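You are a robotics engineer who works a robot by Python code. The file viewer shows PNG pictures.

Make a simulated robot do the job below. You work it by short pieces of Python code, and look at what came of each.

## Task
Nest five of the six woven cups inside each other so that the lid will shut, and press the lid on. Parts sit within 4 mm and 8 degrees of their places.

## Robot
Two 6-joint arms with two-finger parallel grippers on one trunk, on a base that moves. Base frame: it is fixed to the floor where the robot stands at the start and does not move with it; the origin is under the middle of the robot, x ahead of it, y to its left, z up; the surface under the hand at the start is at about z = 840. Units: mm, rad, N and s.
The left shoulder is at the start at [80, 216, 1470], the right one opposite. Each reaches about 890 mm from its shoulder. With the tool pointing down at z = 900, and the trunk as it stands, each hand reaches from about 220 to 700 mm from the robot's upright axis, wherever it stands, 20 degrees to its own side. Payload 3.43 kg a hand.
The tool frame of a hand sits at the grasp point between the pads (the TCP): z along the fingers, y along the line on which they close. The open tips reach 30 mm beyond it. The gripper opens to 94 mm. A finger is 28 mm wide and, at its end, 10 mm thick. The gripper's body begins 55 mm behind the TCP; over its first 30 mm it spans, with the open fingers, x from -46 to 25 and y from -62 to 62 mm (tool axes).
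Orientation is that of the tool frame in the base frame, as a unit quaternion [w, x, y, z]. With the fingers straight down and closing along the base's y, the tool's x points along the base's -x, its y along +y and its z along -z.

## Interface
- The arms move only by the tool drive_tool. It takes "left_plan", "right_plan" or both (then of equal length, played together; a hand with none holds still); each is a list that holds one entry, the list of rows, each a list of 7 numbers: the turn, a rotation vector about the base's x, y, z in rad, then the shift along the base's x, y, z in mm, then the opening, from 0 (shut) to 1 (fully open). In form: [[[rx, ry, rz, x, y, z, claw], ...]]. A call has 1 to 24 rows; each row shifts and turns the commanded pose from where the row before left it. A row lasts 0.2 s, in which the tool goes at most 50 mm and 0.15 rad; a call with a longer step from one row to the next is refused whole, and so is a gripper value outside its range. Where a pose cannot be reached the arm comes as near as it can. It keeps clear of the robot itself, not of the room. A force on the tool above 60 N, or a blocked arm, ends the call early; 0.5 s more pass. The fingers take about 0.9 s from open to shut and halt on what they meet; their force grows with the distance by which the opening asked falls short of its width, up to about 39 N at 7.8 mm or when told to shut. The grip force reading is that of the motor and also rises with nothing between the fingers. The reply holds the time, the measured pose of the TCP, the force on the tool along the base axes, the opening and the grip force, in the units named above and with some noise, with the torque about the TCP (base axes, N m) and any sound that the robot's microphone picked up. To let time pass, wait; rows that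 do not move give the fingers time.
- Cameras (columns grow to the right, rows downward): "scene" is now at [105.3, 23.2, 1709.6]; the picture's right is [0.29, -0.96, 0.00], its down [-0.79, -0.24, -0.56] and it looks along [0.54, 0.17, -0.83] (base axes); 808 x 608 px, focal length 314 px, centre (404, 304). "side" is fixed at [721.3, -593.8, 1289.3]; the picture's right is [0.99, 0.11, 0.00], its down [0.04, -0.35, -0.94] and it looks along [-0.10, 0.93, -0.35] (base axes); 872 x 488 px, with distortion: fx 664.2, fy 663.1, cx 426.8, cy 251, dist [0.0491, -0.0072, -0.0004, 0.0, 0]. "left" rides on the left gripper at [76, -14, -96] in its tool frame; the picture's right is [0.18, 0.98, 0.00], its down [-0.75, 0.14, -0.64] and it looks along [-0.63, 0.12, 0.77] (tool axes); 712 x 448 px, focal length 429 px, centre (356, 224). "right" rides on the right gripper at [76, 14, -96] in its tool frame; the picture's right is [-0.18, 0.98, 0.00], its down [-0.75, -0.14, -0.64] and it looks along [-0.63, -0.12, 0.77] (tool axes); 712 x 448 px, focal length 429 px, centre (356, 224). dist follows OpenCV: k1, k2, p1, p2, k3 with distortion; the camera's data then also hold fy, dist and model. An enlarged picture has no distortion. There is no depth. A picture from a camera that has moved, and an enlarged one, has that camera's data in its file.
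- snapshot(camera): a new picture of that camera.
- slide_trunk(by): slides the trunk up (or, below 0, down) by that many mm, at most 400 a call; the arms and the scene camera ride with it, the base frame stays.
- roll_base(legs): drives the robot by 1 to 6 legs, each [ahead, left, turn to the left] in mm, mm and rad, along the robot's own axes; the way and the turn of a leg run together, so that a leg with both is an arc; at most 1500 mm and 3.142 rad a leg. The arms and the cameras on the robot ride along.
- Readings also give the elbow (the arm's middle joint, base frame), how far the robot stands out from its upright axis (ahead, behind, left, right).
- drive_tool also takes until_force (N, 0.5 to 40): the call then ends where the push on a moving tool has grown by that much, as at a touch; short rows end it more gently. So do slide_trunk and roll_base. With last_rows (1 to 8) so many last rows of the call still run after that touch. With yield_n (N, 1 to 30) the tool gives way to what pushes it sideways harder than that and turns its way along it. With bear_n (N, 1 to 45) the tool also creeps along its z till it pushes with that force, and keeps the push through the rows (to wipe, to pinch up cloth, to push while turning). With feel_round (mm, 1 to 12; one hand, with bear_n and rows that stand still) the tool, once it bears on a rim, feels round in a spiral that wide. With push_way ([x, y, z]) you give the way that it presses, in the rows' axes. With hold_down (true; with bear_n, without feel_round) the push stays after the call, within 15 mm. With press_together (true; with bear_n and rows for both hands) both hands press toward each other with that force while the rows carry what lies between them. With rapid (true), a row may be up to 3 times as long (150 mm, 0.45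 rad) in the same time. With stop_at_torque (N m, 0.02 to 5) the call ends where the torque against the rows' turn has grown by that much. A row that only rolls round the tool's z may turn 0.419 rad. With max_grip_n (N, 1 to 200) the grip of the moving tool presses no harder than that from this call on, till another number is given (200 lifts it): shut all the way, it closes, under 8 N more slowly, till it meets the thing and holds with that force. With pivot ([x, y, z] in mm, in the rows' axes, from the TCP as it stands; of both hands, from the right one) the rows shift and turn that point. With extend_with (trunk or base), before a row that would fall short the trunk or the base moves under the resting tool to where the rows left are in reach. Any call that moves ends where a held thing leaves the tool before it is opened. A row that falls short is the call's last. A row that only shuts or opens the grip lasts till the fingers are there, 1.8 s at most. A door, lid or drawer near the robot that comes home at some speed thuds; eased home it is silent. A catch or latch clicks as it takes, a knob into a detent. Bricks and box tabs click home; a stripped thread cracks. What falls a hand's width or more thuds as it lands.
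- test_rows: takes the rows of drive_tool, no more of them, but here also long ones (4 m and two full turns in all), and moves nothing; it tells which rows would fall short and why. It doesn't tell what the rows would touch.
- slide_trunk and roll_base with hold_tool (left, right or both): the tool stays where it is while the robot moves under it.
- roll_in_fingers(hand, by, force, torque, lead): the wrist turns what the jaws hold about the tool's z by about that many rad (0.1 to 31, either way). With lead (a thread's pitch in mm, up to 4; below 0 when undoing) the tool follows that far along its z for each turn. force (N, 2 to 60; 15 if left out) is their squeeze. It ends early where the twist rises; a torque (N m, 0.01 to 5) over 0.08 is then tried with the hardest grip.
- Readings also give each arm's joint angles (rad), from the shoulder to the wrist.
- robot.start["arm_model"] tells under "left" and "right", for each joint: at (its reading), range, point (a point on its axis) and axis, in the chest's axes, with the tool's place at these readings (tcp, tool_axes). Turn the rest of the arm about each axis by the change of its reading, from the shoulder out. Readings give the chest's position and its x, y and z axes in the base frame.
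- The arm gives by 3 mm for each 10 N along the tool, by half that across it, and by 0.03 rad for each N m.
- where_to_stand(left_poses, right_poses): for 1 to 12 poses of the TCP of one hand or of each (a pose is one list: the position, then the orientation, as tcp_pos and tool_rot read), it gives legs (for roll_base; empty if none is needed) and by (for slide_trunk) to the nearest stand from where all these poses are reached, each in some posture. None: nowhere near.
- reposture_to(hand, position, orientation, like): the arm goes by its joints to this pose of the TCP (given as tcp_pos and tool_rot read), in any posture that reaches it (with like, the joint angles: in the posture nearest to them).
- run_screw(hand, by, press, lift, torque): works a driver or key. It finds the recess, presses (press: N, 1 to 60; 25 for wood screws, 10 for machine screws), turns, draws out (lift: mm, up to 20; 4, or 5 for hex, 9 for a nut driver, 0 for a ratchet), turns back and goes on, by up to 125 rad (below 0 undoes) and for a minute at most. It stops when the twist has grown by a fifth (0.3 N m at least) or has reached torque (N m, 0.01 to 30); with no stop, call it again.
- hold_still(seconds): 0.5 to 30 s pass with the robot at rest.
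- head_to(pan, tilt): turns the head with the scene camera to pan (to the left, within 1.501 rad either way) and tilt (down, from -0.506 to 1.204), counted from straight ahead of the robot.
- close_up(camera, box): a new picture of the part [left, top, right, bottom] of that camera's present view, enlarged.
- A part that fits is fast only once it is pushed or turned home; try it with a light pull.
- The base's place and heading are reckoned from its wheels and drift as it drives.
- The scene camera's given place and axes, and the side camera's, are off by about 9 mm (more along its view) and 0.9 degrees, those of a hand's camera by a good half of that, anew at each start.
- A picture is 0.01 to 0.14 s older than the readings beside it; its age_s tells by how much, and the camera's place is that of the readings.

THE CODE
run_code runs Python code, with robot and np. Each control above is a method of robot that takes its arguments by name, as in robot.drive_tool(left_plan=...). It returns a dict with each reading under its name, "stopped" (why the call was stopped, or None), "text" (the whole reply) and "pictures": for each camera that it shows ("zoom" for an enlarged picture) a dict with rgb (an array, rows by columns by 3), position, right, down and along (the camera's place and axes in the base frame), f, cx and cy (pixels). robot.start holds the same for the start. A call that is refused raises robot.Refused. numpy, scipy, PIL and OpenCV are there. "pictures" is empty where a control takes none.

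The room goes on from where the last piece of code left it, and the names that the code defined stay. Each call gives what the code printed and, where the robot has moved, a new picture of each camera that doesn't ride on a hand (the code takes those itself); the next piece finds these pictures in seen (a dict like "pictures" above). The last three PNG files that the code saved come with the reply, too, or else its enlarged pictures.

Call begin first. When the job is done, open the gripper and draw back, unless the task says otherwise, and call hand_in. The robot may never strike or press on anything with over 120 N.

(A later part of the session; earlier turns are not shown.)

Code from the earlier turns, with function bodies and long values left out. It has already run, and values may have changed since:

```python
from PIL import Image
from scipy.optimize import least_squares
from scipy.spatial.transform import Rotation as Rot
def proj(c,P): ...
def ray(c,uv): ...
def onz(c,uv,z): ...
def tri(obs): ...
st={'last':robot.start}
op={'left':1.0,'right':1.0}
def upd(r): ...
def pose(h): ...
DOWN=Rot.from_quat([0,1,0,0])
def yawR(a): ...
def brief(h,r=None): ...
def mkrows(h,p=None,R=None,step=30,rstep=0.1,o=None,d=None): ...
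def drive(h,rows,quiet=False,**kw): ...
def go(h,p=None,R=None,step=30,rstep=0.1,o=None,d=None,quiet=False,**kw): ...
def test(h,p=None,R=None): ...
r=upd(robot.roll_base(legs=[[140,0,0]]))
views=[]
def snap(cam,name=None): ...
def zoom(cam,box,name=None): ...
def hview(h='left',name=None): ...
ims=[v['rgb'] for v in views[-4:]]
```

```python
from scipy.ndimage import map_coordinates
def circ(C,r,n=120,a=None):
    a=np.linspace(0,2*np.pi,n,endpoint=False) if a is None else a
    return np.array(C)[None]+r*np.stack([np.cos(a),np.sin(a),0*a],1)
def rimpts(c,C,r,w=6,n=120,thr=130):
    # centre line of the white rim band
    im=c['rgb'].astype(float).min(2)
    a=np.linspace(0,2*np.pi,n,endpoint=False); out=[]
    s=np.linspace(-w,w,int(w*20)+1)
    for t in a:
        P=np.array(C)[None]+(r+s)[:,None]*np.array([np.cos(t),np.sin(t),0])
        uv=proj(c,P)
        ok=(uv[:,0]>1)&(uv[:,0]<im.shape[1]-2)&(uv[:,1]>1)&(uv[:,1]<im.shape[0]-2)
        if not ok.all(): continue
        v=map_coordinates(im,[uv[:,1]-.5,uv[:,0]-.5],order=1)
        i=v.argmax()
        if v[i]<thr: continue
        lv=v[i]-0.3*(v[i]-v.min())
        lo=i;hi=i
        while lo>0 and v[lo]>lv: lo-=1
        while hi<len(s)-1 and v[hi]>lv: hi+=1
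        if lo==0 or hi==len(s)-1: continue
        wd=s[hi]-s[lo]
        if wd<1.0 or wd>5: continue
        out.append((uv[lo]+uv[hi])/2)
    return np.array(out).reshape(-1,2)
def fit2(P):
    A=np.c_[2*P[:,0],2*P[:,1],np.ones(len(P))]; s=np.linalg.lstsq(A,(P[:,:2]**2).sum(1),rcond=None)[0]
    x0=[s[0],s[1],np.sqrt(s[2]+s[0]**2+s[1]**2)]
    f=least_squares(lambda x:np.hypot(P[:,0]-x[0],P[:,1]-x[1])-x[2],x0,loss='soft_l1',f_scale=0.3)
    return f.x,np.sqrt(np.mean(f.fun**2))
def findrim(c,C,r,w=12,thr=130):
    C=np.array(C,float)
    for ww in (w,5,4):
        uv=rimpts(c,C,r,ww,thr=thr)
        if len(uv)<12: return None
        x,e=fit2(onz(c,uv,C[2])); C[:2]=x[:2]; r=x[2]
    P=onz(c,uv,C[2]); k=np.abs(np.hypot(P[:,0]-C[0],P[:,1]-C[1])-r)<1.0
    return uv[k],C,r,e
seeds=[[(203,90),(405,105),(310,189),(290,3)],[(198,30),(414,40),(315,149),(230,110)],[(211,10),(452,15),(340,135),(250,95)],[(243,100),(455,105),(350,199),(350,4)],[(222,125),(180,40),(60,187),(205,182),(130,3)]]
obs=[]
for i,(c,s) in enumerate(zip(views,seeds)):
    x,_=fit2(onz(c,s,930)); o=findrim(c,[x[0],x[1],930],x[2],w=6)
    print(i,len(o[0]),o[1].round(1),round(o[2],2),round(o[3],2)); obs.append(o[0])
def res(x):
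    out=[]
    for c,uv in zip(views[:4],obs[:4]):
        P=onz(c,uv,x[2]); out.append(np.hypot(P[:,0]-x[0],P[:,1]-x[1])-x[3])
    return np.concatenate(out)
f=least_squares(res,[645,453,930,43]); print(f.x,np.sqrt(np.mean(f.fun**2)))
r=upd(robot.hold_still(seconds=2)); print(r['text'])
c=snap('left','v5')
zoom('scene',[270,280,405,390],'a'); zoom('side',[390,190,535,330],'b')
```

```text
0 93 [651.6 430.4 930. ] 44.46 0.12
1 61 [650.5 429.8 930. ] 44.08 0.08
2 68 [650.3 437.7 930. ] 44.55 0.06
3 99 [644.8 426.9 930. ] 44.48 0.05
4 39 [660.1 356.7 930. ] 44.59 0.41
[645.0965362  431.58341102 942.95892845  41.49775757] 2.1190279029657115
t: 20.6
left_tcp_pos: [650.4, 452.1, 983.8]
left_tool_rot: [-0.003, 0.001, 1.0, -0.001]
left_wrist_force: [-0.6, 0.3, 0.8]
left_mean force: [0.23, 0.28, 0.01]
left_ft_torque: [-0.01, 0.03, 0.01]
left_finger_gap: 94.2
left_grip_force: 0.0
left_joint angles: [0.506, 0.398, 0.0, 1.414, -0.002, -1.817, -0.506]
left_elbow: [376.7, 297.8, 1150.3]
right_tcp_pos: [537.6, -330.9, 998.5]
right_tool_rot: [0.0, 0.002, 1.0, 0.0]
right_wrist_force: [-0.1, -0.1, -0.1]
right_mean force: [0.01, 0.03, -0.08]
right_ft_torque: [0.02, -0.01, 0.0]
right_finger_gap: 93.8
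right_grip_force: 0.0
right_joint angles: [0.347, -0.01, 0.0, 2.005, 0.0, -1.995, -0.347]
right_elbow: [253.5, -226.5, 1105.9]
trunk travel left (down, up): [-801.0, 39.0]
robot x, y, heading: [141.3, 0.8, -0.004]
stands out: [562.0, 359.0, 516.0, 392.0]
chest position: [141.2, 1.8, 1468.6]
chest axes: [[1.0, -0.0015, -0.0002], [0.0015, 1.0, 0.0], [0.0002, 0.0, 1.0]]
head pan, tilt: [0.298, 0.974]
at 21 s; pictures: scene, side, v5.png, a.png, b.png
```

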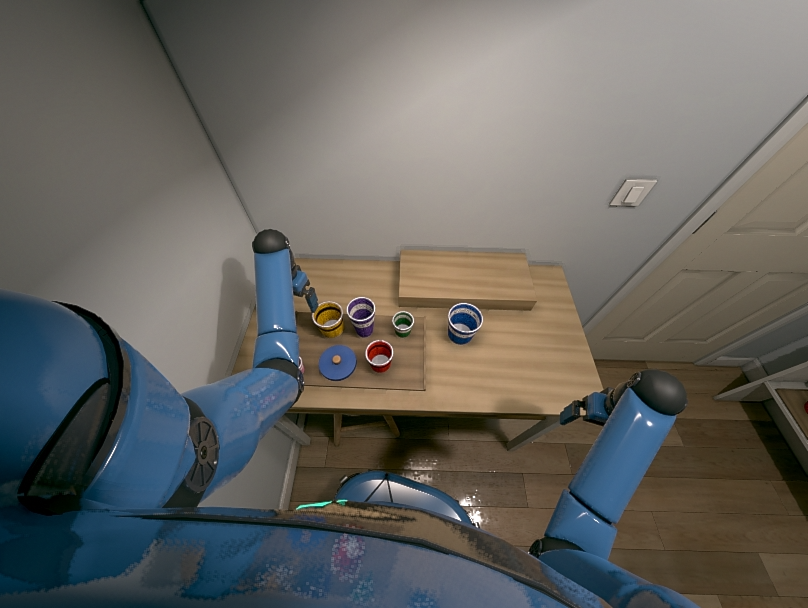

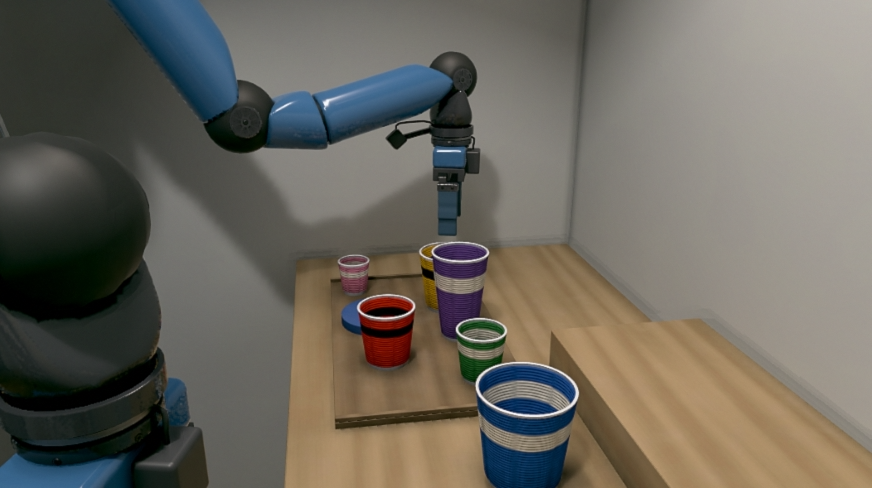

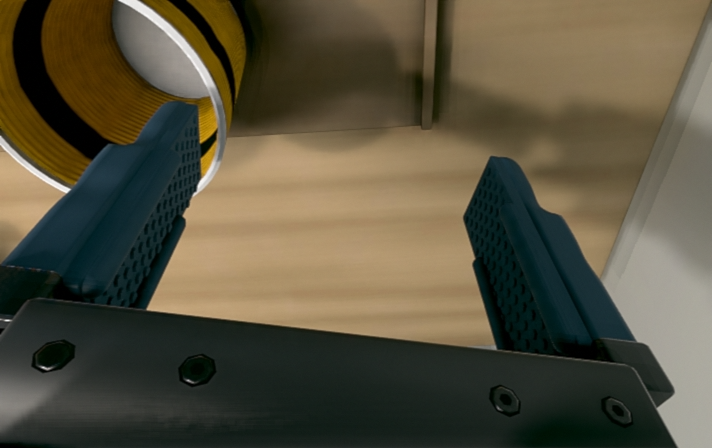

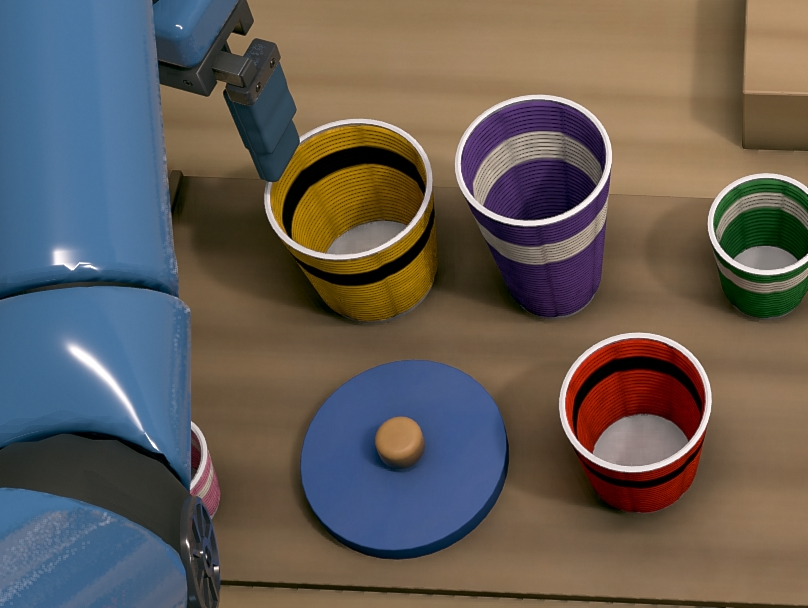

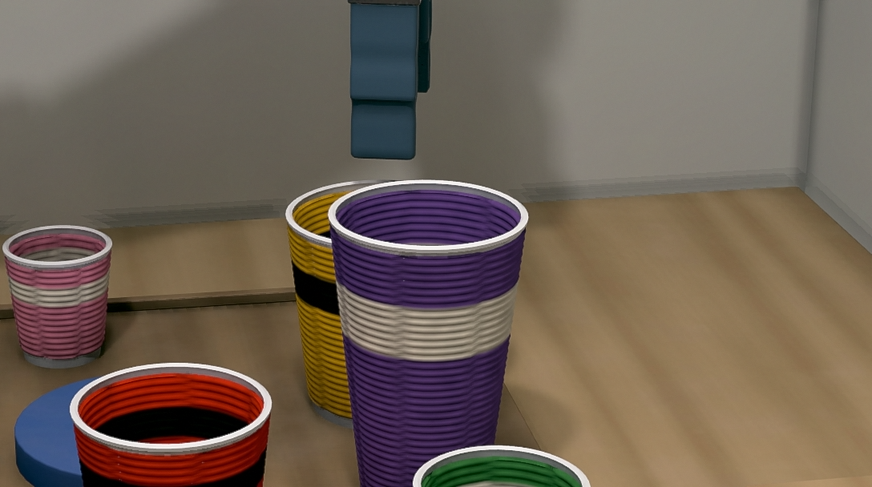

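```python
def corr(c,x):
    # x: shift(3), rotvec(3) in the tool frame
    R=c['R']; d=dict(c); dR=Rot.from_rotvec(R.apply(x[3:6]))
    d['position']=c['position']+R.apply(x[:3])
    for k in('right','down','along'): d[k]=dR.apply(c[k])
    return d
tipuv=np.array([(198,105),(201.3,177),(491,156),(463.3,217)])
def tips(c,hw,zt=30): 
    g=c['gap']/2
    return c['tcp']+c['R'].apply([(hw,-g,zt),(-hw,-g,zt),(hw,g,zt),(-hw,g,zt)])
print(proj(views[0],tips(views[0],14)))
def res(x,wt=1):
    out=[]
    for c,uv in zip(views[:4],obs[:4]):
        P=onz(corr(c,x[4:10]),uv,x[2]); out.append((np.hypot(P[:,0]-x[0],P[:,1]-x[1])-x[3])/3)
    c=views[0]
    out.append(wt*(proj(corr(c,x[4:10]),tips(c,x[10]))-tipuv).ravel()/1.5)
    out.append(x[4:7]/4); out.append(x[7:10]/0.01)
    return np.concatenate(out)
for wt in (0,1):
    f=least_squares(res,[645,433,935,43,0,0,0,0,0,0,14],args=(wt,)); print(f.x.round(3),np.sqrt(np.mean(f.fun[:-14]**2))*3,f.fun[-14:].round(2))
HE=f.x[4:10].copy(); zY=f.x[2]
for c,uv in zip(views,obs): print(fit2(onz(corr(c,HE),uv,zY)))
```

```text
[[219.40246289 100.73032347]
 [220.81933657 175.38220283]
 [505.95973585 149.55234156]
 [475.93658524 213.7110913 ]]
[ 6.44961e+02  4.34341e+02  9.40072e+02  4.18760e+01  1.94400e+00
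  3.23100e+00 -1.10000e-02 -3.00000e-03  0.00000e+00  1.00000e-03
  1.40000e+01] 0.2256149957429666 [ 0.   -0.    0.    0.    0.   -0.    0.   -0.    0.49  0.81 -0.   -0.3
  0.02  0.05]
[ 6.44897e+02  4.35350e+02  9.40997e+02  4.08420e+01  4.52000e-01
  6.17800e+00  3.25300e+00  1.00000e-02 -0.00000e+00 -5.00000e-03
  1.32460e+01] 0.46679725962526675 [ 1.02 -0.22  0.99 -0.47  0.83  0.4   0.67  0.58  0.11  1.54  0.81  0.99
 -0.04 -0.49]
(array([644.43771316, 435.72065179,  41.00093054]), np.float64(0.13324897815441836))
(array([645.19557863, 435.09280733,  40.68533332]), np.float64(0.08147049497769526))
(array([644.2844637, 435.2682601,  40.8498665]), np.float64(0.0636805737691531))
(array([645.69785426, 435.09740902,  40.71947319]), np.float64(0.0696200675241902))
(array([652.0994541 , 368.97911176,  40.79958217]), np.float64(0.22001967067356168))
at 21 s; pictures: none, as the robot has not moved
```

```python
go('left',[650,452,1045],DOWN)
go('left',[645,330,1045],DOWN); hview('left','v6')
go('left',[690,170,1045],DOWN); hview('left','v7')
go('left',[745,-10,1030],DOWN); hview('left','v8')
go('left',[745,-20,1010],yawR(-0.9)); hview('left','v9')
ims=[v['rgb'] for v in views[-4:]]
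Image.fromarray(np.vstack([np.hstack(ims[:2]),np.hstack(ims[2:])])).save('m.png')
print(st['last']['text'])
```

```text
left t 21.7 p [ 650.3  453.3 1044.9] rv [ 0.002 -0.004  0.004] F [-0.2, 0.0, -0.5] T [-0.03, -0.02, 0.0] gap 94.2 gf 0.0 stop None
left t 22.6 p [ 651.1  415.1 1044.5] rv [ 0.002 -0.004  0.004] F [-0.4, 0.8, 0.1] T [0.02, -0.05, 0.03] gap 94.2 gf 0.0 stop None
left t 23.9 p [ 657.8  377.6 1040.4] rv [ 0.002 -0.004  0.004] F [-0.9, -0.2, -0.1] T [-0.02, -0.01, 0.04] gap 94.2 gf 0.0 stop None
left t 28.1 p [ 747.3   -9.4 1030.1] rv [ 0.006 -0.002 -0.002] F [0.1, -0.3, -0.6] T [-0.01, -0.03, 0.03] gap 94.2 gf 0.1 stop None
left t 30.8 p [ 743.5  -18.7 1011. ] rv [-0.004  0.002 -0.905] F [-1.0, -0.1, -0.6] T [-0.01, -0.02, 0.0] gap 94.2 gf 0.0 stop None
t: 31.3
left_tcp_pos: [743.4, -18.7, 1011.1]
left_tool_rot: [-0.001, 0.435, 0.9, -0.003]
left_wrist_force: [0.2, 0.5, 0.7]
left_mean force: [-0.22, 0.11, 0.11]
left_ft_torque: [0.01, 0.0, -0.03]
left_finger_gap: 94.2
left_grip_force: 0.1
left_joint angles: [-0.419, 0.663, 0.0, 1.049, 0.003, -1.716, -0.48]
left_elbow: [453.3, 116.0, 1206.0]
right_tcp_pos: [537.7, -331.0, 998.4]
right_tool_rot: [0.0, 0.002, 1.0, 0.0]
right_wrist_force: [0.1, 0.4, -0.2]
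right_mean force: [-0.3, -0.37, -0.17]
right_ft_torque: [0.01, -0.01, 0.0]
right_finger_gap: 93.8
right_grip_force: 0.0
right_joint angles: [0.347, -0.01, 0.0, 2.005, 0.0, -1.995, -0.347]
right_elbow: [253.5, -226.5, 1105.9]
trunk travel left (down, up): [-801.0, 39.0]
robot x, y, heading: [141.3, 0.8, -0.004]
stands out: [660.0, 359.0, 308.0, 393.0]
chest position: [141.0, 1.6, 1468.7]
chest axes: [[1.0, -0.0015, -0.0003], [0.0015, 1.0, 0.0001], [0.0003, -0.0001, 1.0]]
head pan, tilt: [0.298, 0.974]
at 31 s; pictures: scene, side, v8.png, v9.png, m.png
```

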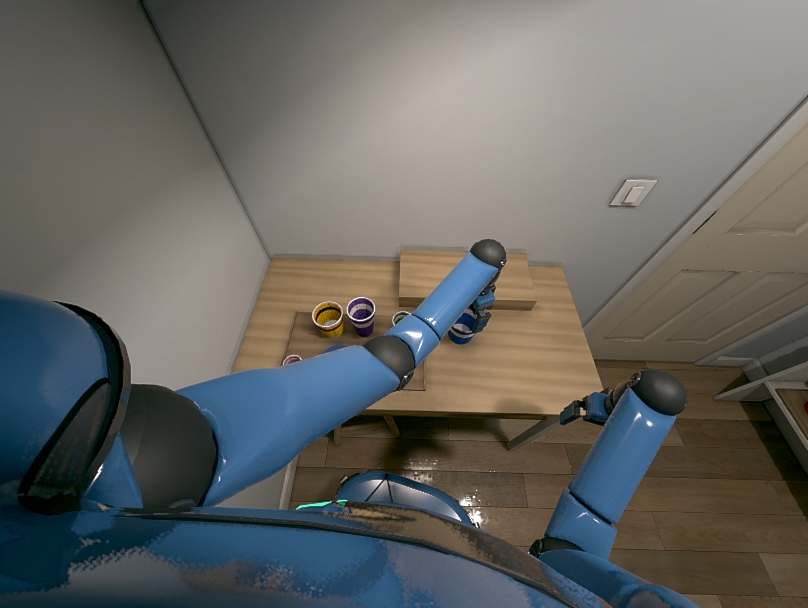

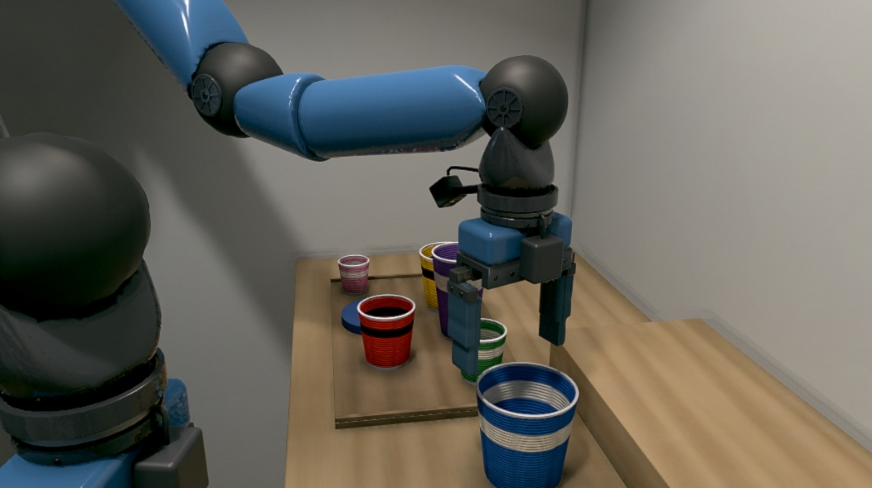

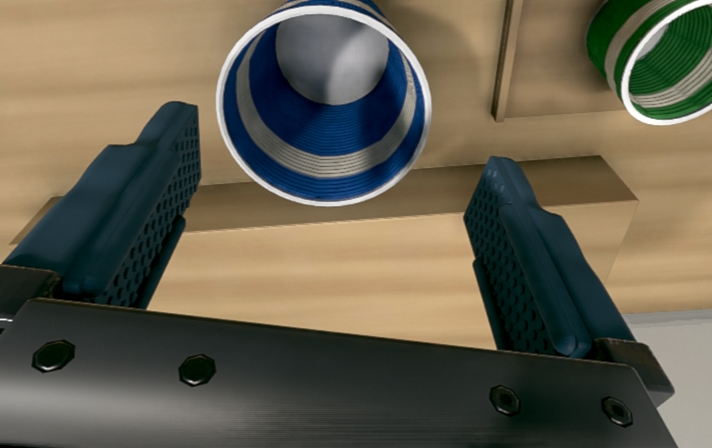

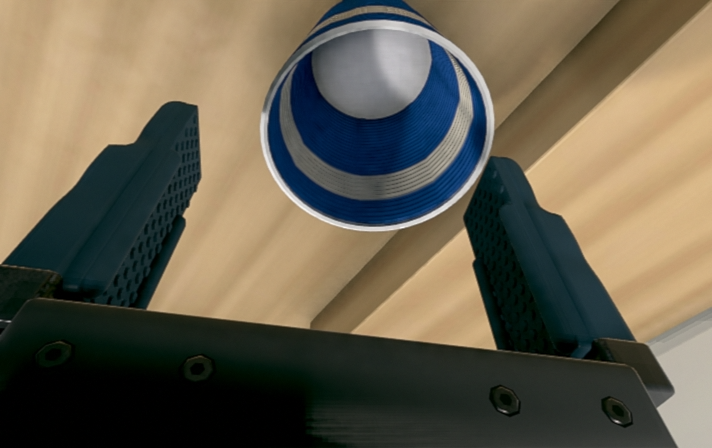

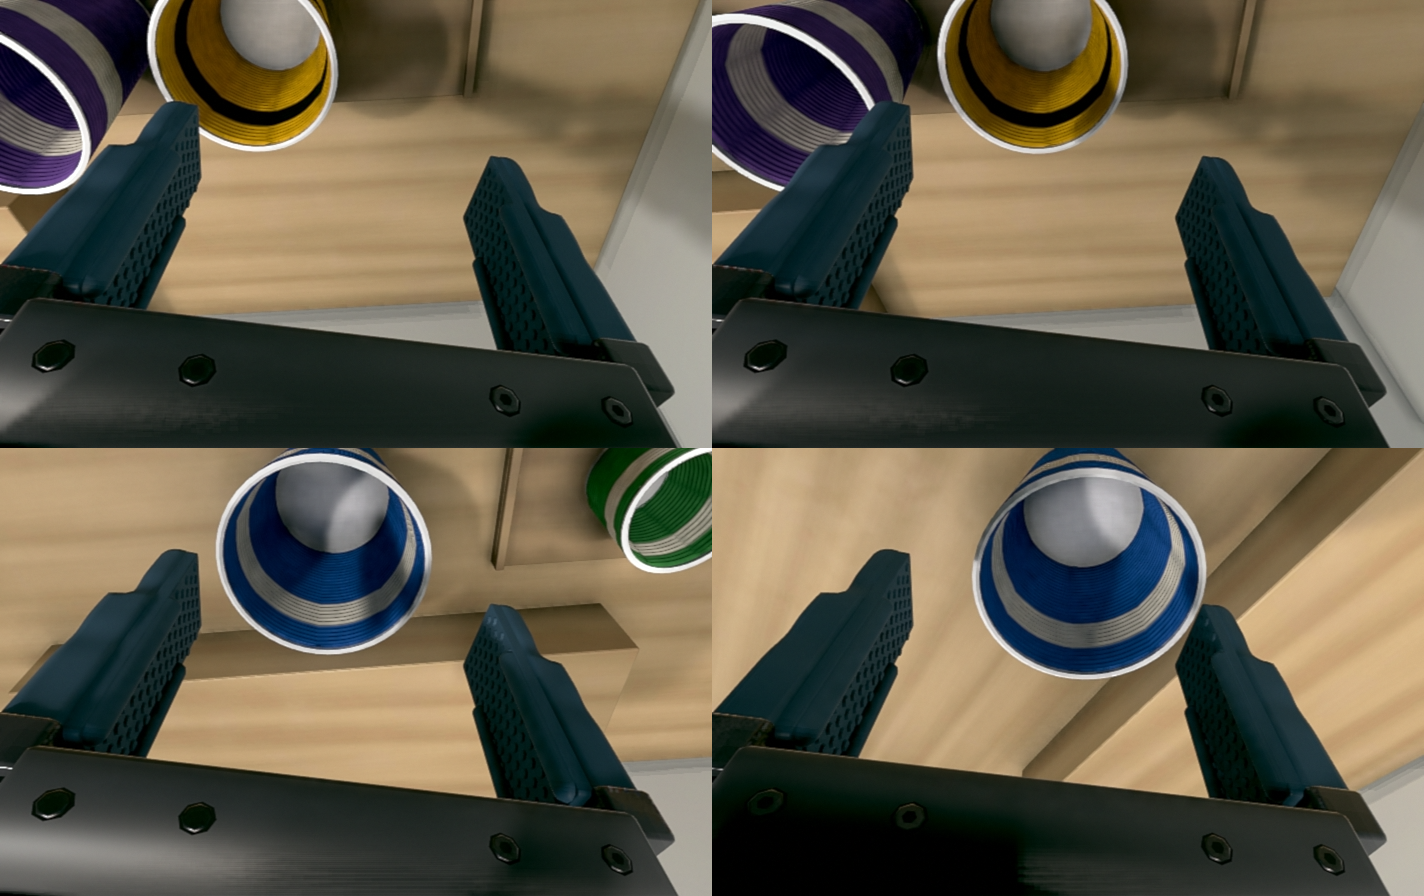

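```python
def go(h,p=None,R=None,step=30,rstep=0.1,o=None,d=None,quiet=False,strict=True,**kw):
    p0,_=pose(h); tgt=p0+np.array(d,float) if d is not None else (p0 if p is None else np.array(p,float))
    r=drive(h,mkrows(h,p,R,step,rstep,o,d),quiet=quiet,**kw)
    err=np.linalg.norm(pose(h)[0]-tgt)
    if (err>6 or r['stopped']) and 'until_force' not in kw and strict:
        print(r['text']); raise RuntimeError('short by %.1f'%err)
    return r
def meas(c,seed,z,thr=130):
    cc=corr(c,HE); x,_=fit2(onz(cc,seed,z)); o=findrim(cc,[x[0],x[1],z],x[2],w=6,thr=thr); return o
def joint(cs,uvs,x0):
    def res(x):
        return np.concatenate([np.hypot(*(onz(corr(c,HE),uv,x[2])[:,:2]-x[:2]).T)-x[3] for c,uv in zip(cs,uvs)])
    f=least_squares(res,x0); return f.x.round(2),np.sqrt(np.mean(f.fun**2)).round(2)
print([v['tcp'] for v in views[5:]])
oy=[meas(views[5],[(152,45),(334,60),(250,147),(170,100)],zY),meas(views[6],[(229,55),(412,60),(325,149),(250,115)],zY)]
print([(o[1].round(1),round(o[2],2),len(o[0])) for o in oy])
ob=[meas(views[7],[(220,105),(428,105),(325,203),(320,10)],940),meas(views[8],[(264,125),(491,120),(375,228),(370,24)],940)]
print([(o[1].round(1),round(o[2],2),len(o[0])) for o in ob])
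print(joint(views[7:9],[o[0] for o in ob],[755,-10,940,47]))
op_=[meas(views[5],[(3,30),(55,70),(86,140),(40,189)],975),meas(views[6],[(30,20),(110,40),(160,105),(20,160)],975)]
print([(o[1].round(1),round(o[2],2),len(o[0])) for o in op_])
print(joint(views[5:7],[o[0] for o in op_],[680,270,975,37]))
test('left',[700,100,1060],DOWN)
```

```text
[array([ 649.9,  414. , 1044.8]), array([ 658. ,  377.6, 1040.5]), array([ 747.2,   -9.1, 1030.3]), array([ 743.4,  -18.7, 1011.1])]
[(array([652.7, 367. , 941. ]), np.float64(41.02), 78), (array([653.9, 367.1, 941. ]), np.float64(40.91), 75)]
[(array([760.5, -16.7, 940. ]), np.float64(47.5), 104), (array([760.3, -17.3, 940. ]), np.float64(47.29), 98)]
(array([759.6 , -16.76, 941.57,  46.96]), np.float64(0.2))
[(array([678. , 270.5, 975. ]), np.float64(37.92), 54), (array([679.5, 271.6, 975. ]), np.float64(37.76), 44)]
(array([679.56, 269.86, 973.58,  37.87]), np.float64(0.46))
left hand would fall short: row 7 (row 7: joint 5 at its end (1 is at the shoulder); short by 5.0 mm and 0.017 rad; no clear posture reaches the last pose from here; it does with the base 0.0 mm ahead and 100.0 to the left; it does with the tool turned by [-0.262, 0.0, 0.0] rad about the base axes; with extend_with the robot looks for a place from which the rows are in reach)
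at 31 s; pictures: scene, side
```

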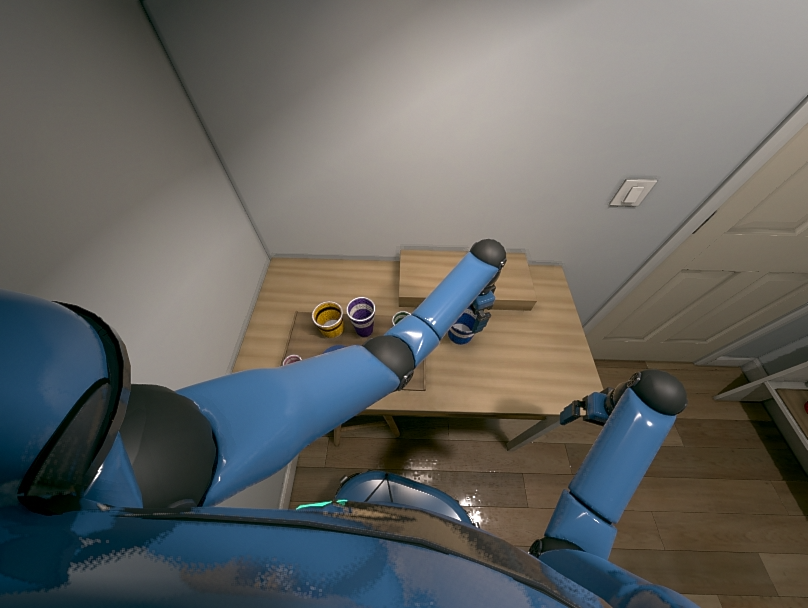

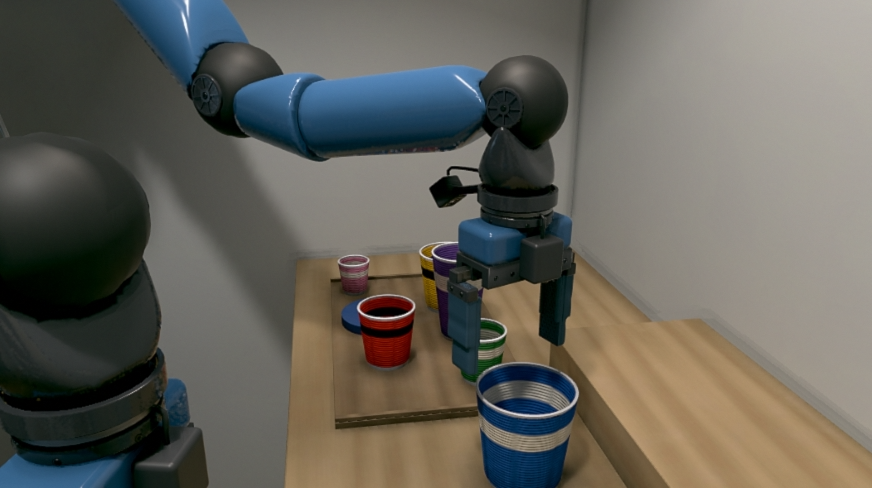

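```python
go('left',[745,-10,1025],DOWN,o=0.3)
go('left',[653,367,1022],DOWN)
c=hview('left','v')
o=findrim(corr(c,HE),[653,367,zY],41,w=8); print(o[1:],len(o[0]))
```

```text
left t 33.8 p [ 743.3  -11.4 1024.5] rv [0.004 0.    0.   ] F [0.1, -1.6, 0.7] T [-0.04, 0.01, -0.03] gap 28.2 gf 0.0 stop None
left t 37.0 p [ 654.3  366.3 1021.9] rv [-0.002  0.    -0.002] F [0.0, 0.1, 0.1] T [0.04, -0.01, 0.0] gap 28.2 gf 0.1 stop None
(array([652.89500585, 368.41753261, 940.99693659]), np.float64(40.88808953305766), np.float64(0.16417277474787342)) 70
at 38 s; pictures: scene, side, v.png
```

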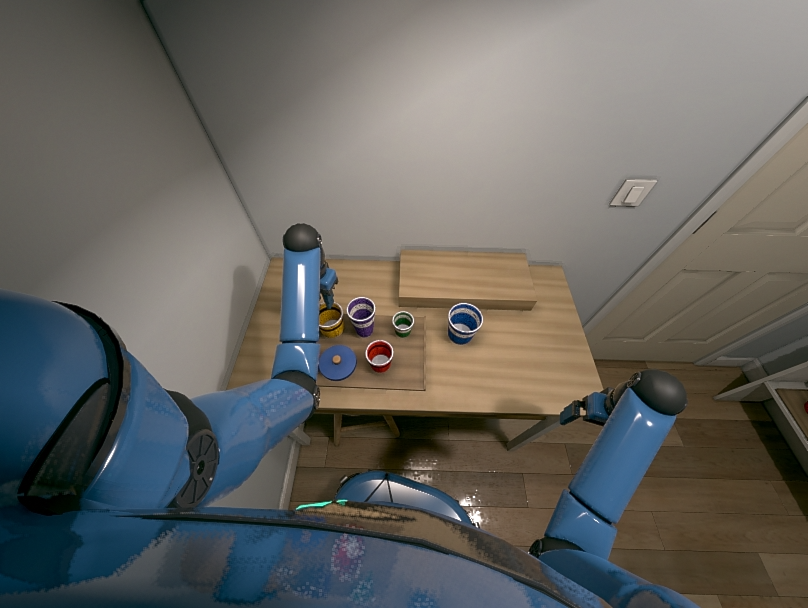

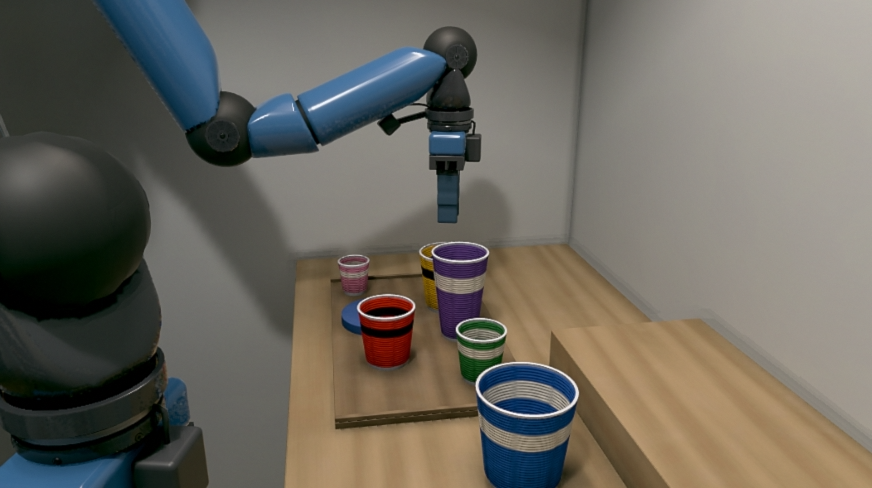

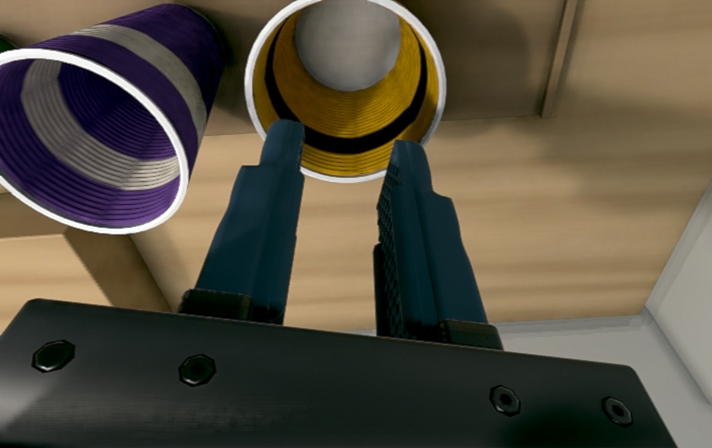

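```python
cc=corr(c,HE)
def ontool(c,uv,ax,val):
    cc=corr(c,HE); Ri=c['R'].inv(); o=Ri.apply(cc['position']-c['tcp']); d=Ri.apply(ray(cc,uv))
    return o+d*((val-o[ax])/d[:,ax])[:,None]
print(ontool(c,[(304,124),(277,120),(269,128),(260,165),(241,167),(228,210),(195,288),(395,141),(420,143),(433,193),(452,197)],0,12).round(1))
go('left',[653,368,985],DOWN,step=20)
go('left',[653,368,zY+30-17],DOWN,step=5,until_force=3)
c=hview('left','v')
o=findrim(corr(c,HE),[653,367,zY],41,w=8); print(o[1:],len(o[0]),c['tcp'])
```

```text
[[ 12.  -12.1  33.1]
 [ 12.  -20.6  32.6]
 [ 12.  -22.1  26.6]
 [ 12.  -21.2   5.8]
 [ 12.  -25.7   3.4]
 [ 12.  -24.8 -14.7]
 [ 12.  -25.3 -38.7]
 [ 12.   17.9  32.6]
 [ 12.   26.6  34.3]
 [ 12.   27.3   6.1]
 [ 12.   32.8   5.7]]
left t 38.5 p [653.7 369.9 984.7] rv [-0.002  0.002 -0.002] F [-0.1, 0.0, 0.0] T [-0.03, 0.02, 0.0] gap 28.2 gf 0.1 stop None
left t 40.4 p [653.8 368.2 955. ] rv [-0.002  0.002 -0.002] F [0.3, -0.4, 0.5] T [0.0, 0.0, -0.01] gap 28.2 gf 0.0 stop None
(array([651.87937223, 366.95705095, 940.99693659]), np.float64(40.53153526948169), np.float64(0.18695420180940625)) 74 [653.8 368.5 954.9]
at 41 s; pictures: scene, side, v.png
```

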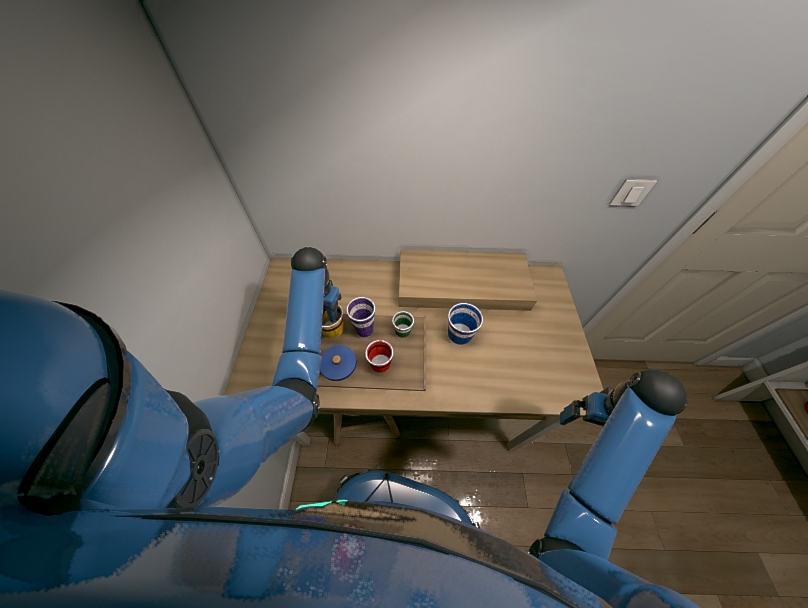

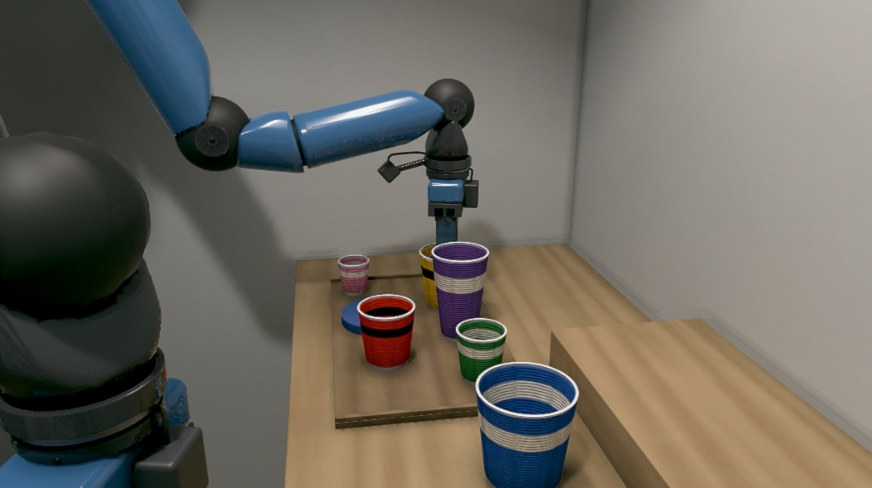

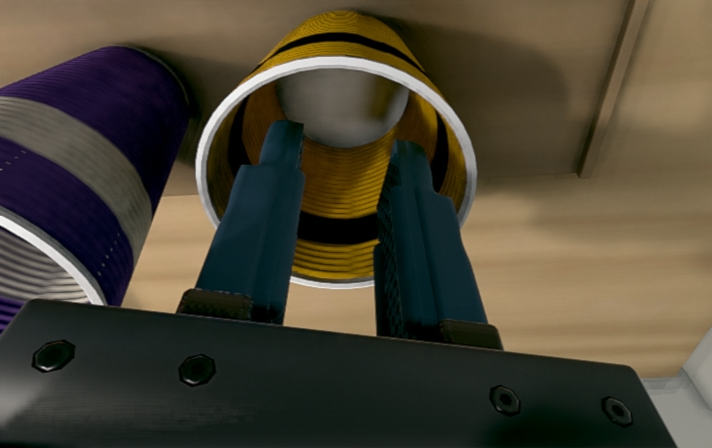

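```python
def setgap(h,g,n=5,**kw):
    r=drive(h,[[0,0,0,0,0,0,float(g/94)]]*n,**kw); return r
go('left',d=[-1.5,-3,-1])
for g in (44,48,52,56,60):
    print('ask',g); r=setgap('left',g)
    if g-r['left_finger_gap']>1.5: break
print(r['text'])
c=hview('left','v')
o=findrim(corr(c,HE),[653,367,zY],41,w=8); print(o[1:],len(o[0]),c['tcp'])
```

```text
left t 41.4 p [651.8 363.7 953.6] rv [ 0.     0.    -0.002] F [-0.4, 0.0, 0.1] T [-0.01, -0.03, 0.01] gap 28.2 gf 0.0 stop None
ask 44
left t 43.0 p [652.  363.7 953.3] rv [0.002 0.    0.008] F [-0.6, 0.7, -0.3] T [0.03, 0.0, -0.01] gap 44.1 gf 0.1 stop None
ask 48
left t 44.2 p [653.2 365.4 952.4] rv [0.004 0.    0.008] F [-0.6, 0.2, 0.0] T [0.0, 0.02, 0.02] gap 48.3 gf 0.0 stop None
ask 52
left t 45.4 p [652.9 365.2 952.9] rv [0.002 0.002 0.008] F [-0.6, 0.3, 1.6] T [-0.04, 0.02, 0.01] gap 51.1 gf 0.0 stop None
ask 56
left t 47.4 p [653.1 365.2 952.8] rv [0.002 0.002 0.008] F [0.3, 0.4, 2.2] T [-0.03, 0.01, 0.0] gap 53.2 gf 0.0 stop None
t: 47.4
left_tcp_pos: [653.1, 365.2, 952.8]
left_tool_rot: [-0.001, -0.004, 1.0, 0.001]
left_wrist_force: [0.3, 0.4, 2.2]
left_mean force: [-0.17, -0.09, 0.69]
left_ft_torque: [-0.03, 0.01, 0.0]
left_finger_gap: 53.2
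left_grip_force: 0.0
left_joint angles: [0.333, 0.284, 0.0, 1.485, 0.0, -1.772, -0.325]
left_elbow: [351.9, 260.2, 1133.0]
right_tcp_pos: [537.6, -330.9, 998.5]
right_tool_rot: [0.0, 0.002, 1.0, 0.0]
right_wrist_force: [-0.3, -0.5, 0.0]
right_mean force: [0.0, -0.17, 0.03]
right_ft_torque: [0.05, 0.0, 0.01]
right_finger_gap: 93.8
right_grip_force: 0.1
right_joint angles: [0.347, -0.01, 0.0, 2.005, 0.0, -1.995, -0.347]
right_elbow: [253.5, -226.5, 1105.9]
left joints allow a turn about the tool's z of: [2.618, -3.316]
trunk travel left (down, up): [-801.0, 39.0]
robot x, y, heading: [141.3, 0.8, -0.004]
stands out: [559.0, 359.0, 413.0, 393.0]
chest position: [141.1, -0.4, 1470.5]
chest axes: [[1.0, -0.0015, -0.0001], [0.0015, 1.0, 0.0], [0.0001, 0.0, 1.0]]
head pan, tilt: [0.298, 0.974]
(array([651.10658426, 363.00528237, 940.99693659]), np.float64(40.28159468973422), np.float64(0.21247831337431924)) 72 [653.1 365.2 952.8]
at 48 s; pictures: scene, side, v.png
```

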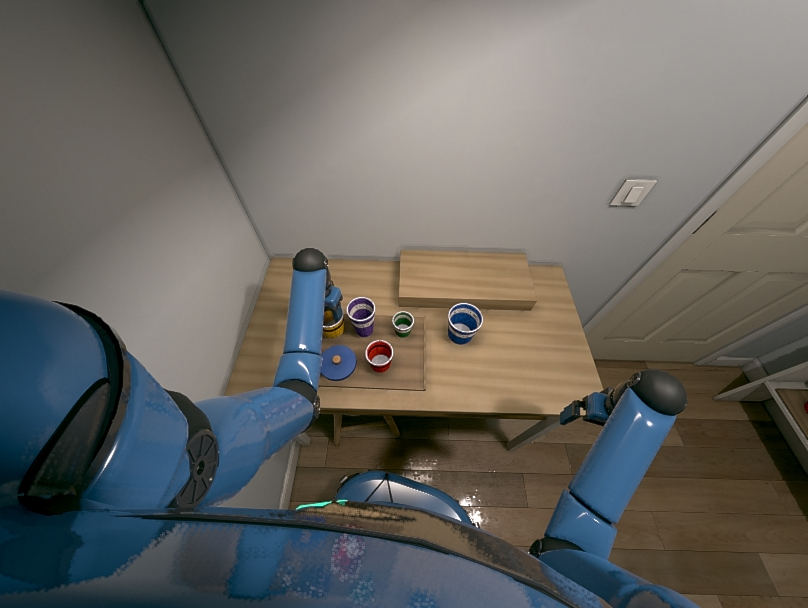

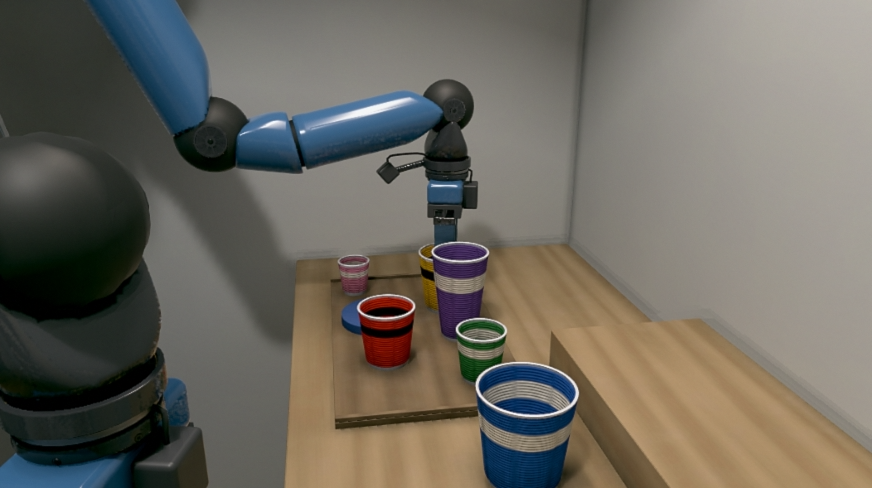

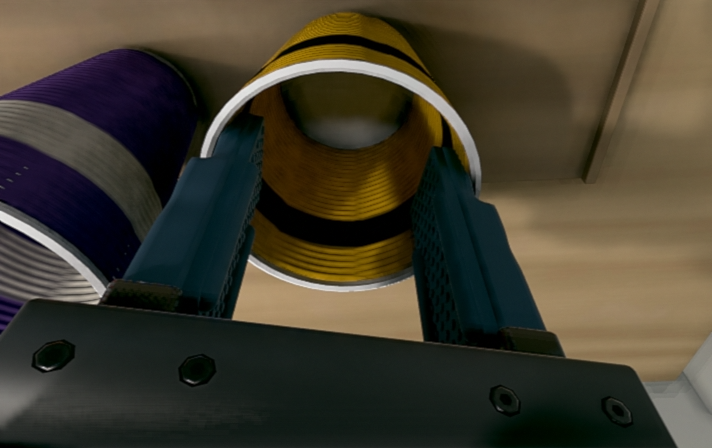

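```python
def held(c,zt,r,w=8):
    o=findrim(corr(c,HE),[c['tcp'][0],c['tcp'][1],c['tcp'][2]-zt],r,w=w)
    print('held rim rel. TCP',(o[1]-c['tcp']).round(1),'r',round(o[2],2),'rms',round(o[3],2),len(o[0])); return o
held(c,12,40.5)
go('left',d=[0,0,12],step=4)
r=upd(robot.hold_still(seconds=1)); print(r['left_mean force'])
c=hview('left','v'); held(c,12,40.5)
```

```text
held rim rel. TCP [ -1.8  -2.2 -12. ] r 40.36 rms 0.21 72
left t 48.9 p [652.4 362.8 963.8] rv [0.002 0.002 0.008] F [-0.1, 0.1, -0.2] T [0.01, -0.01, -0.04] gap 53.3 gf 0.1 stop None
[-0.11, 0.12, -0.38]
held rim rel. TCP [  0.5  -0.8 -12. ] r 40.68 rms 0.27 72
at 50 s; pictures: scene, side, v.png
```

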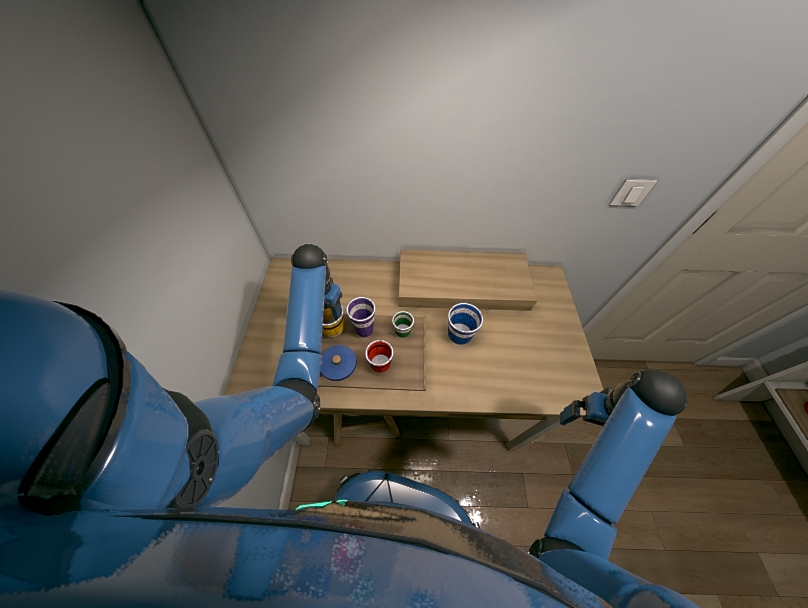

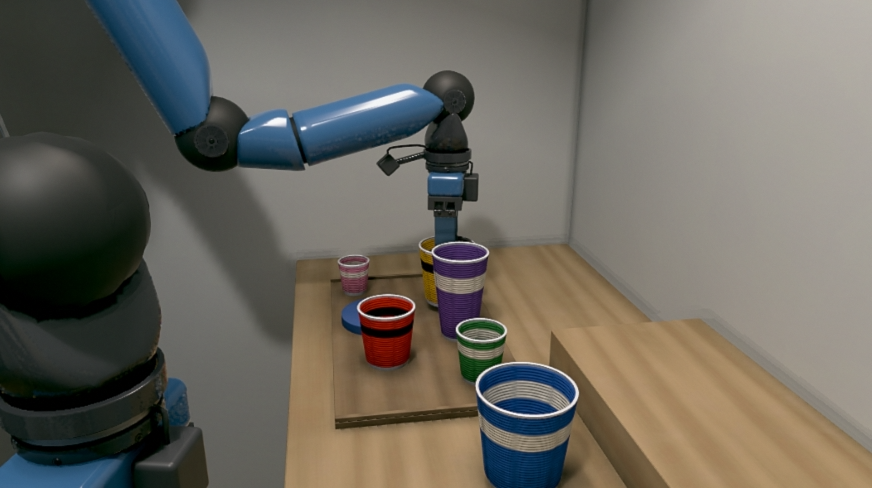

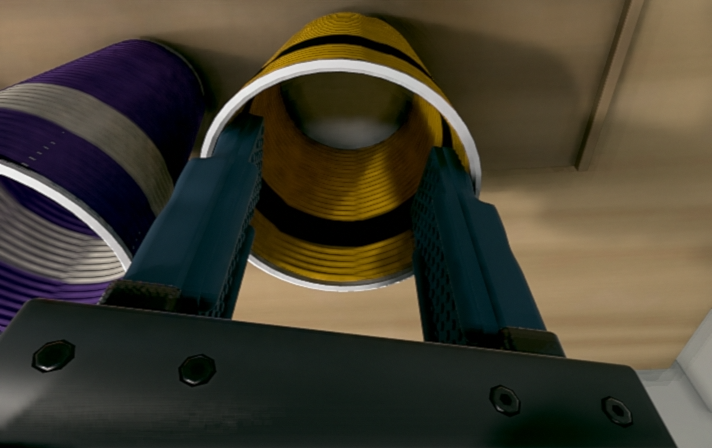

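```python
for v in views[-6:]: print(v['R'].inv().apply(v['position']-v['tcp']).round(1))
go('left',[655,378,1025],DOWN,step=12)
go('left',[715,400,1060],DOWN,step=15)
go('left',[780,345,1095],DOWN,step=15)
go('left',[785,180,1095],DOWN,step=20)
go('left',[760,-17,1075],DOWN,step=20)
c=hview('left','v'); oh=held(c,12,40.5)
a=zoom('side',[430,230,640,488],'a'); b=zoom('scene',[410,260,545,365],'b')
```

```text
[ 78.2 -15.2 -94.1]
[ 76.9 -15.5 -93.3]
[ 77.3 -12.9 -95.8]
[ 78.3 -15.6 -94.5]
[ 78.3 -17.  -95.4]
[ 76.5 -15.5 -96.3]
left t 52.1 p [ 653.2  377.6 1025.9] rv [ 0.     0.002 -0.002] F [0.0, -0.2, -0.3] T [0.02, 0.02, 0.03] gap 53.6 gf 0.1 stop None
left t 53.6 p [ 716.3  400.8 1059.2] rv [ 0.002 -0.004 -0.002] F [-1.4, 0.1, 0.8] T [-0.02, -0.01, 0.0] gap 53.6 gf 0.0 stop None
left t 55.4 p [ 779.   343.8 1096.6] rv [ 0.004 -0.006 -0.002] F [-0.5, -0.4, 0.5] T [-0.01, 0.01, -0.02] gap 53.6 gf 0.1 stop None
left t 57.8 p [ 786.2  181.8 1095.2] rv [ 0.     0.002 -0.002] F [0.3, 0.4, 0.1] T [-0.01, 0.02, 0.01] gap 53.6 gf 0.0 stop None
left t 60.6 p [ 759.2  -18.1 1076.2] rv [-0.006  0.002  0.   ] F [-0.5, 0.0, -0.2] T [0.0, 0.01, 0.03] gap 53.6 gf 0.1 stop None
held rim rel. TCP [ -1.5  -0.9 -12. ] r 40.4 rms 0.35 72
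at 61 s; pictures: scene, side, v.png, a.png, b.png
```

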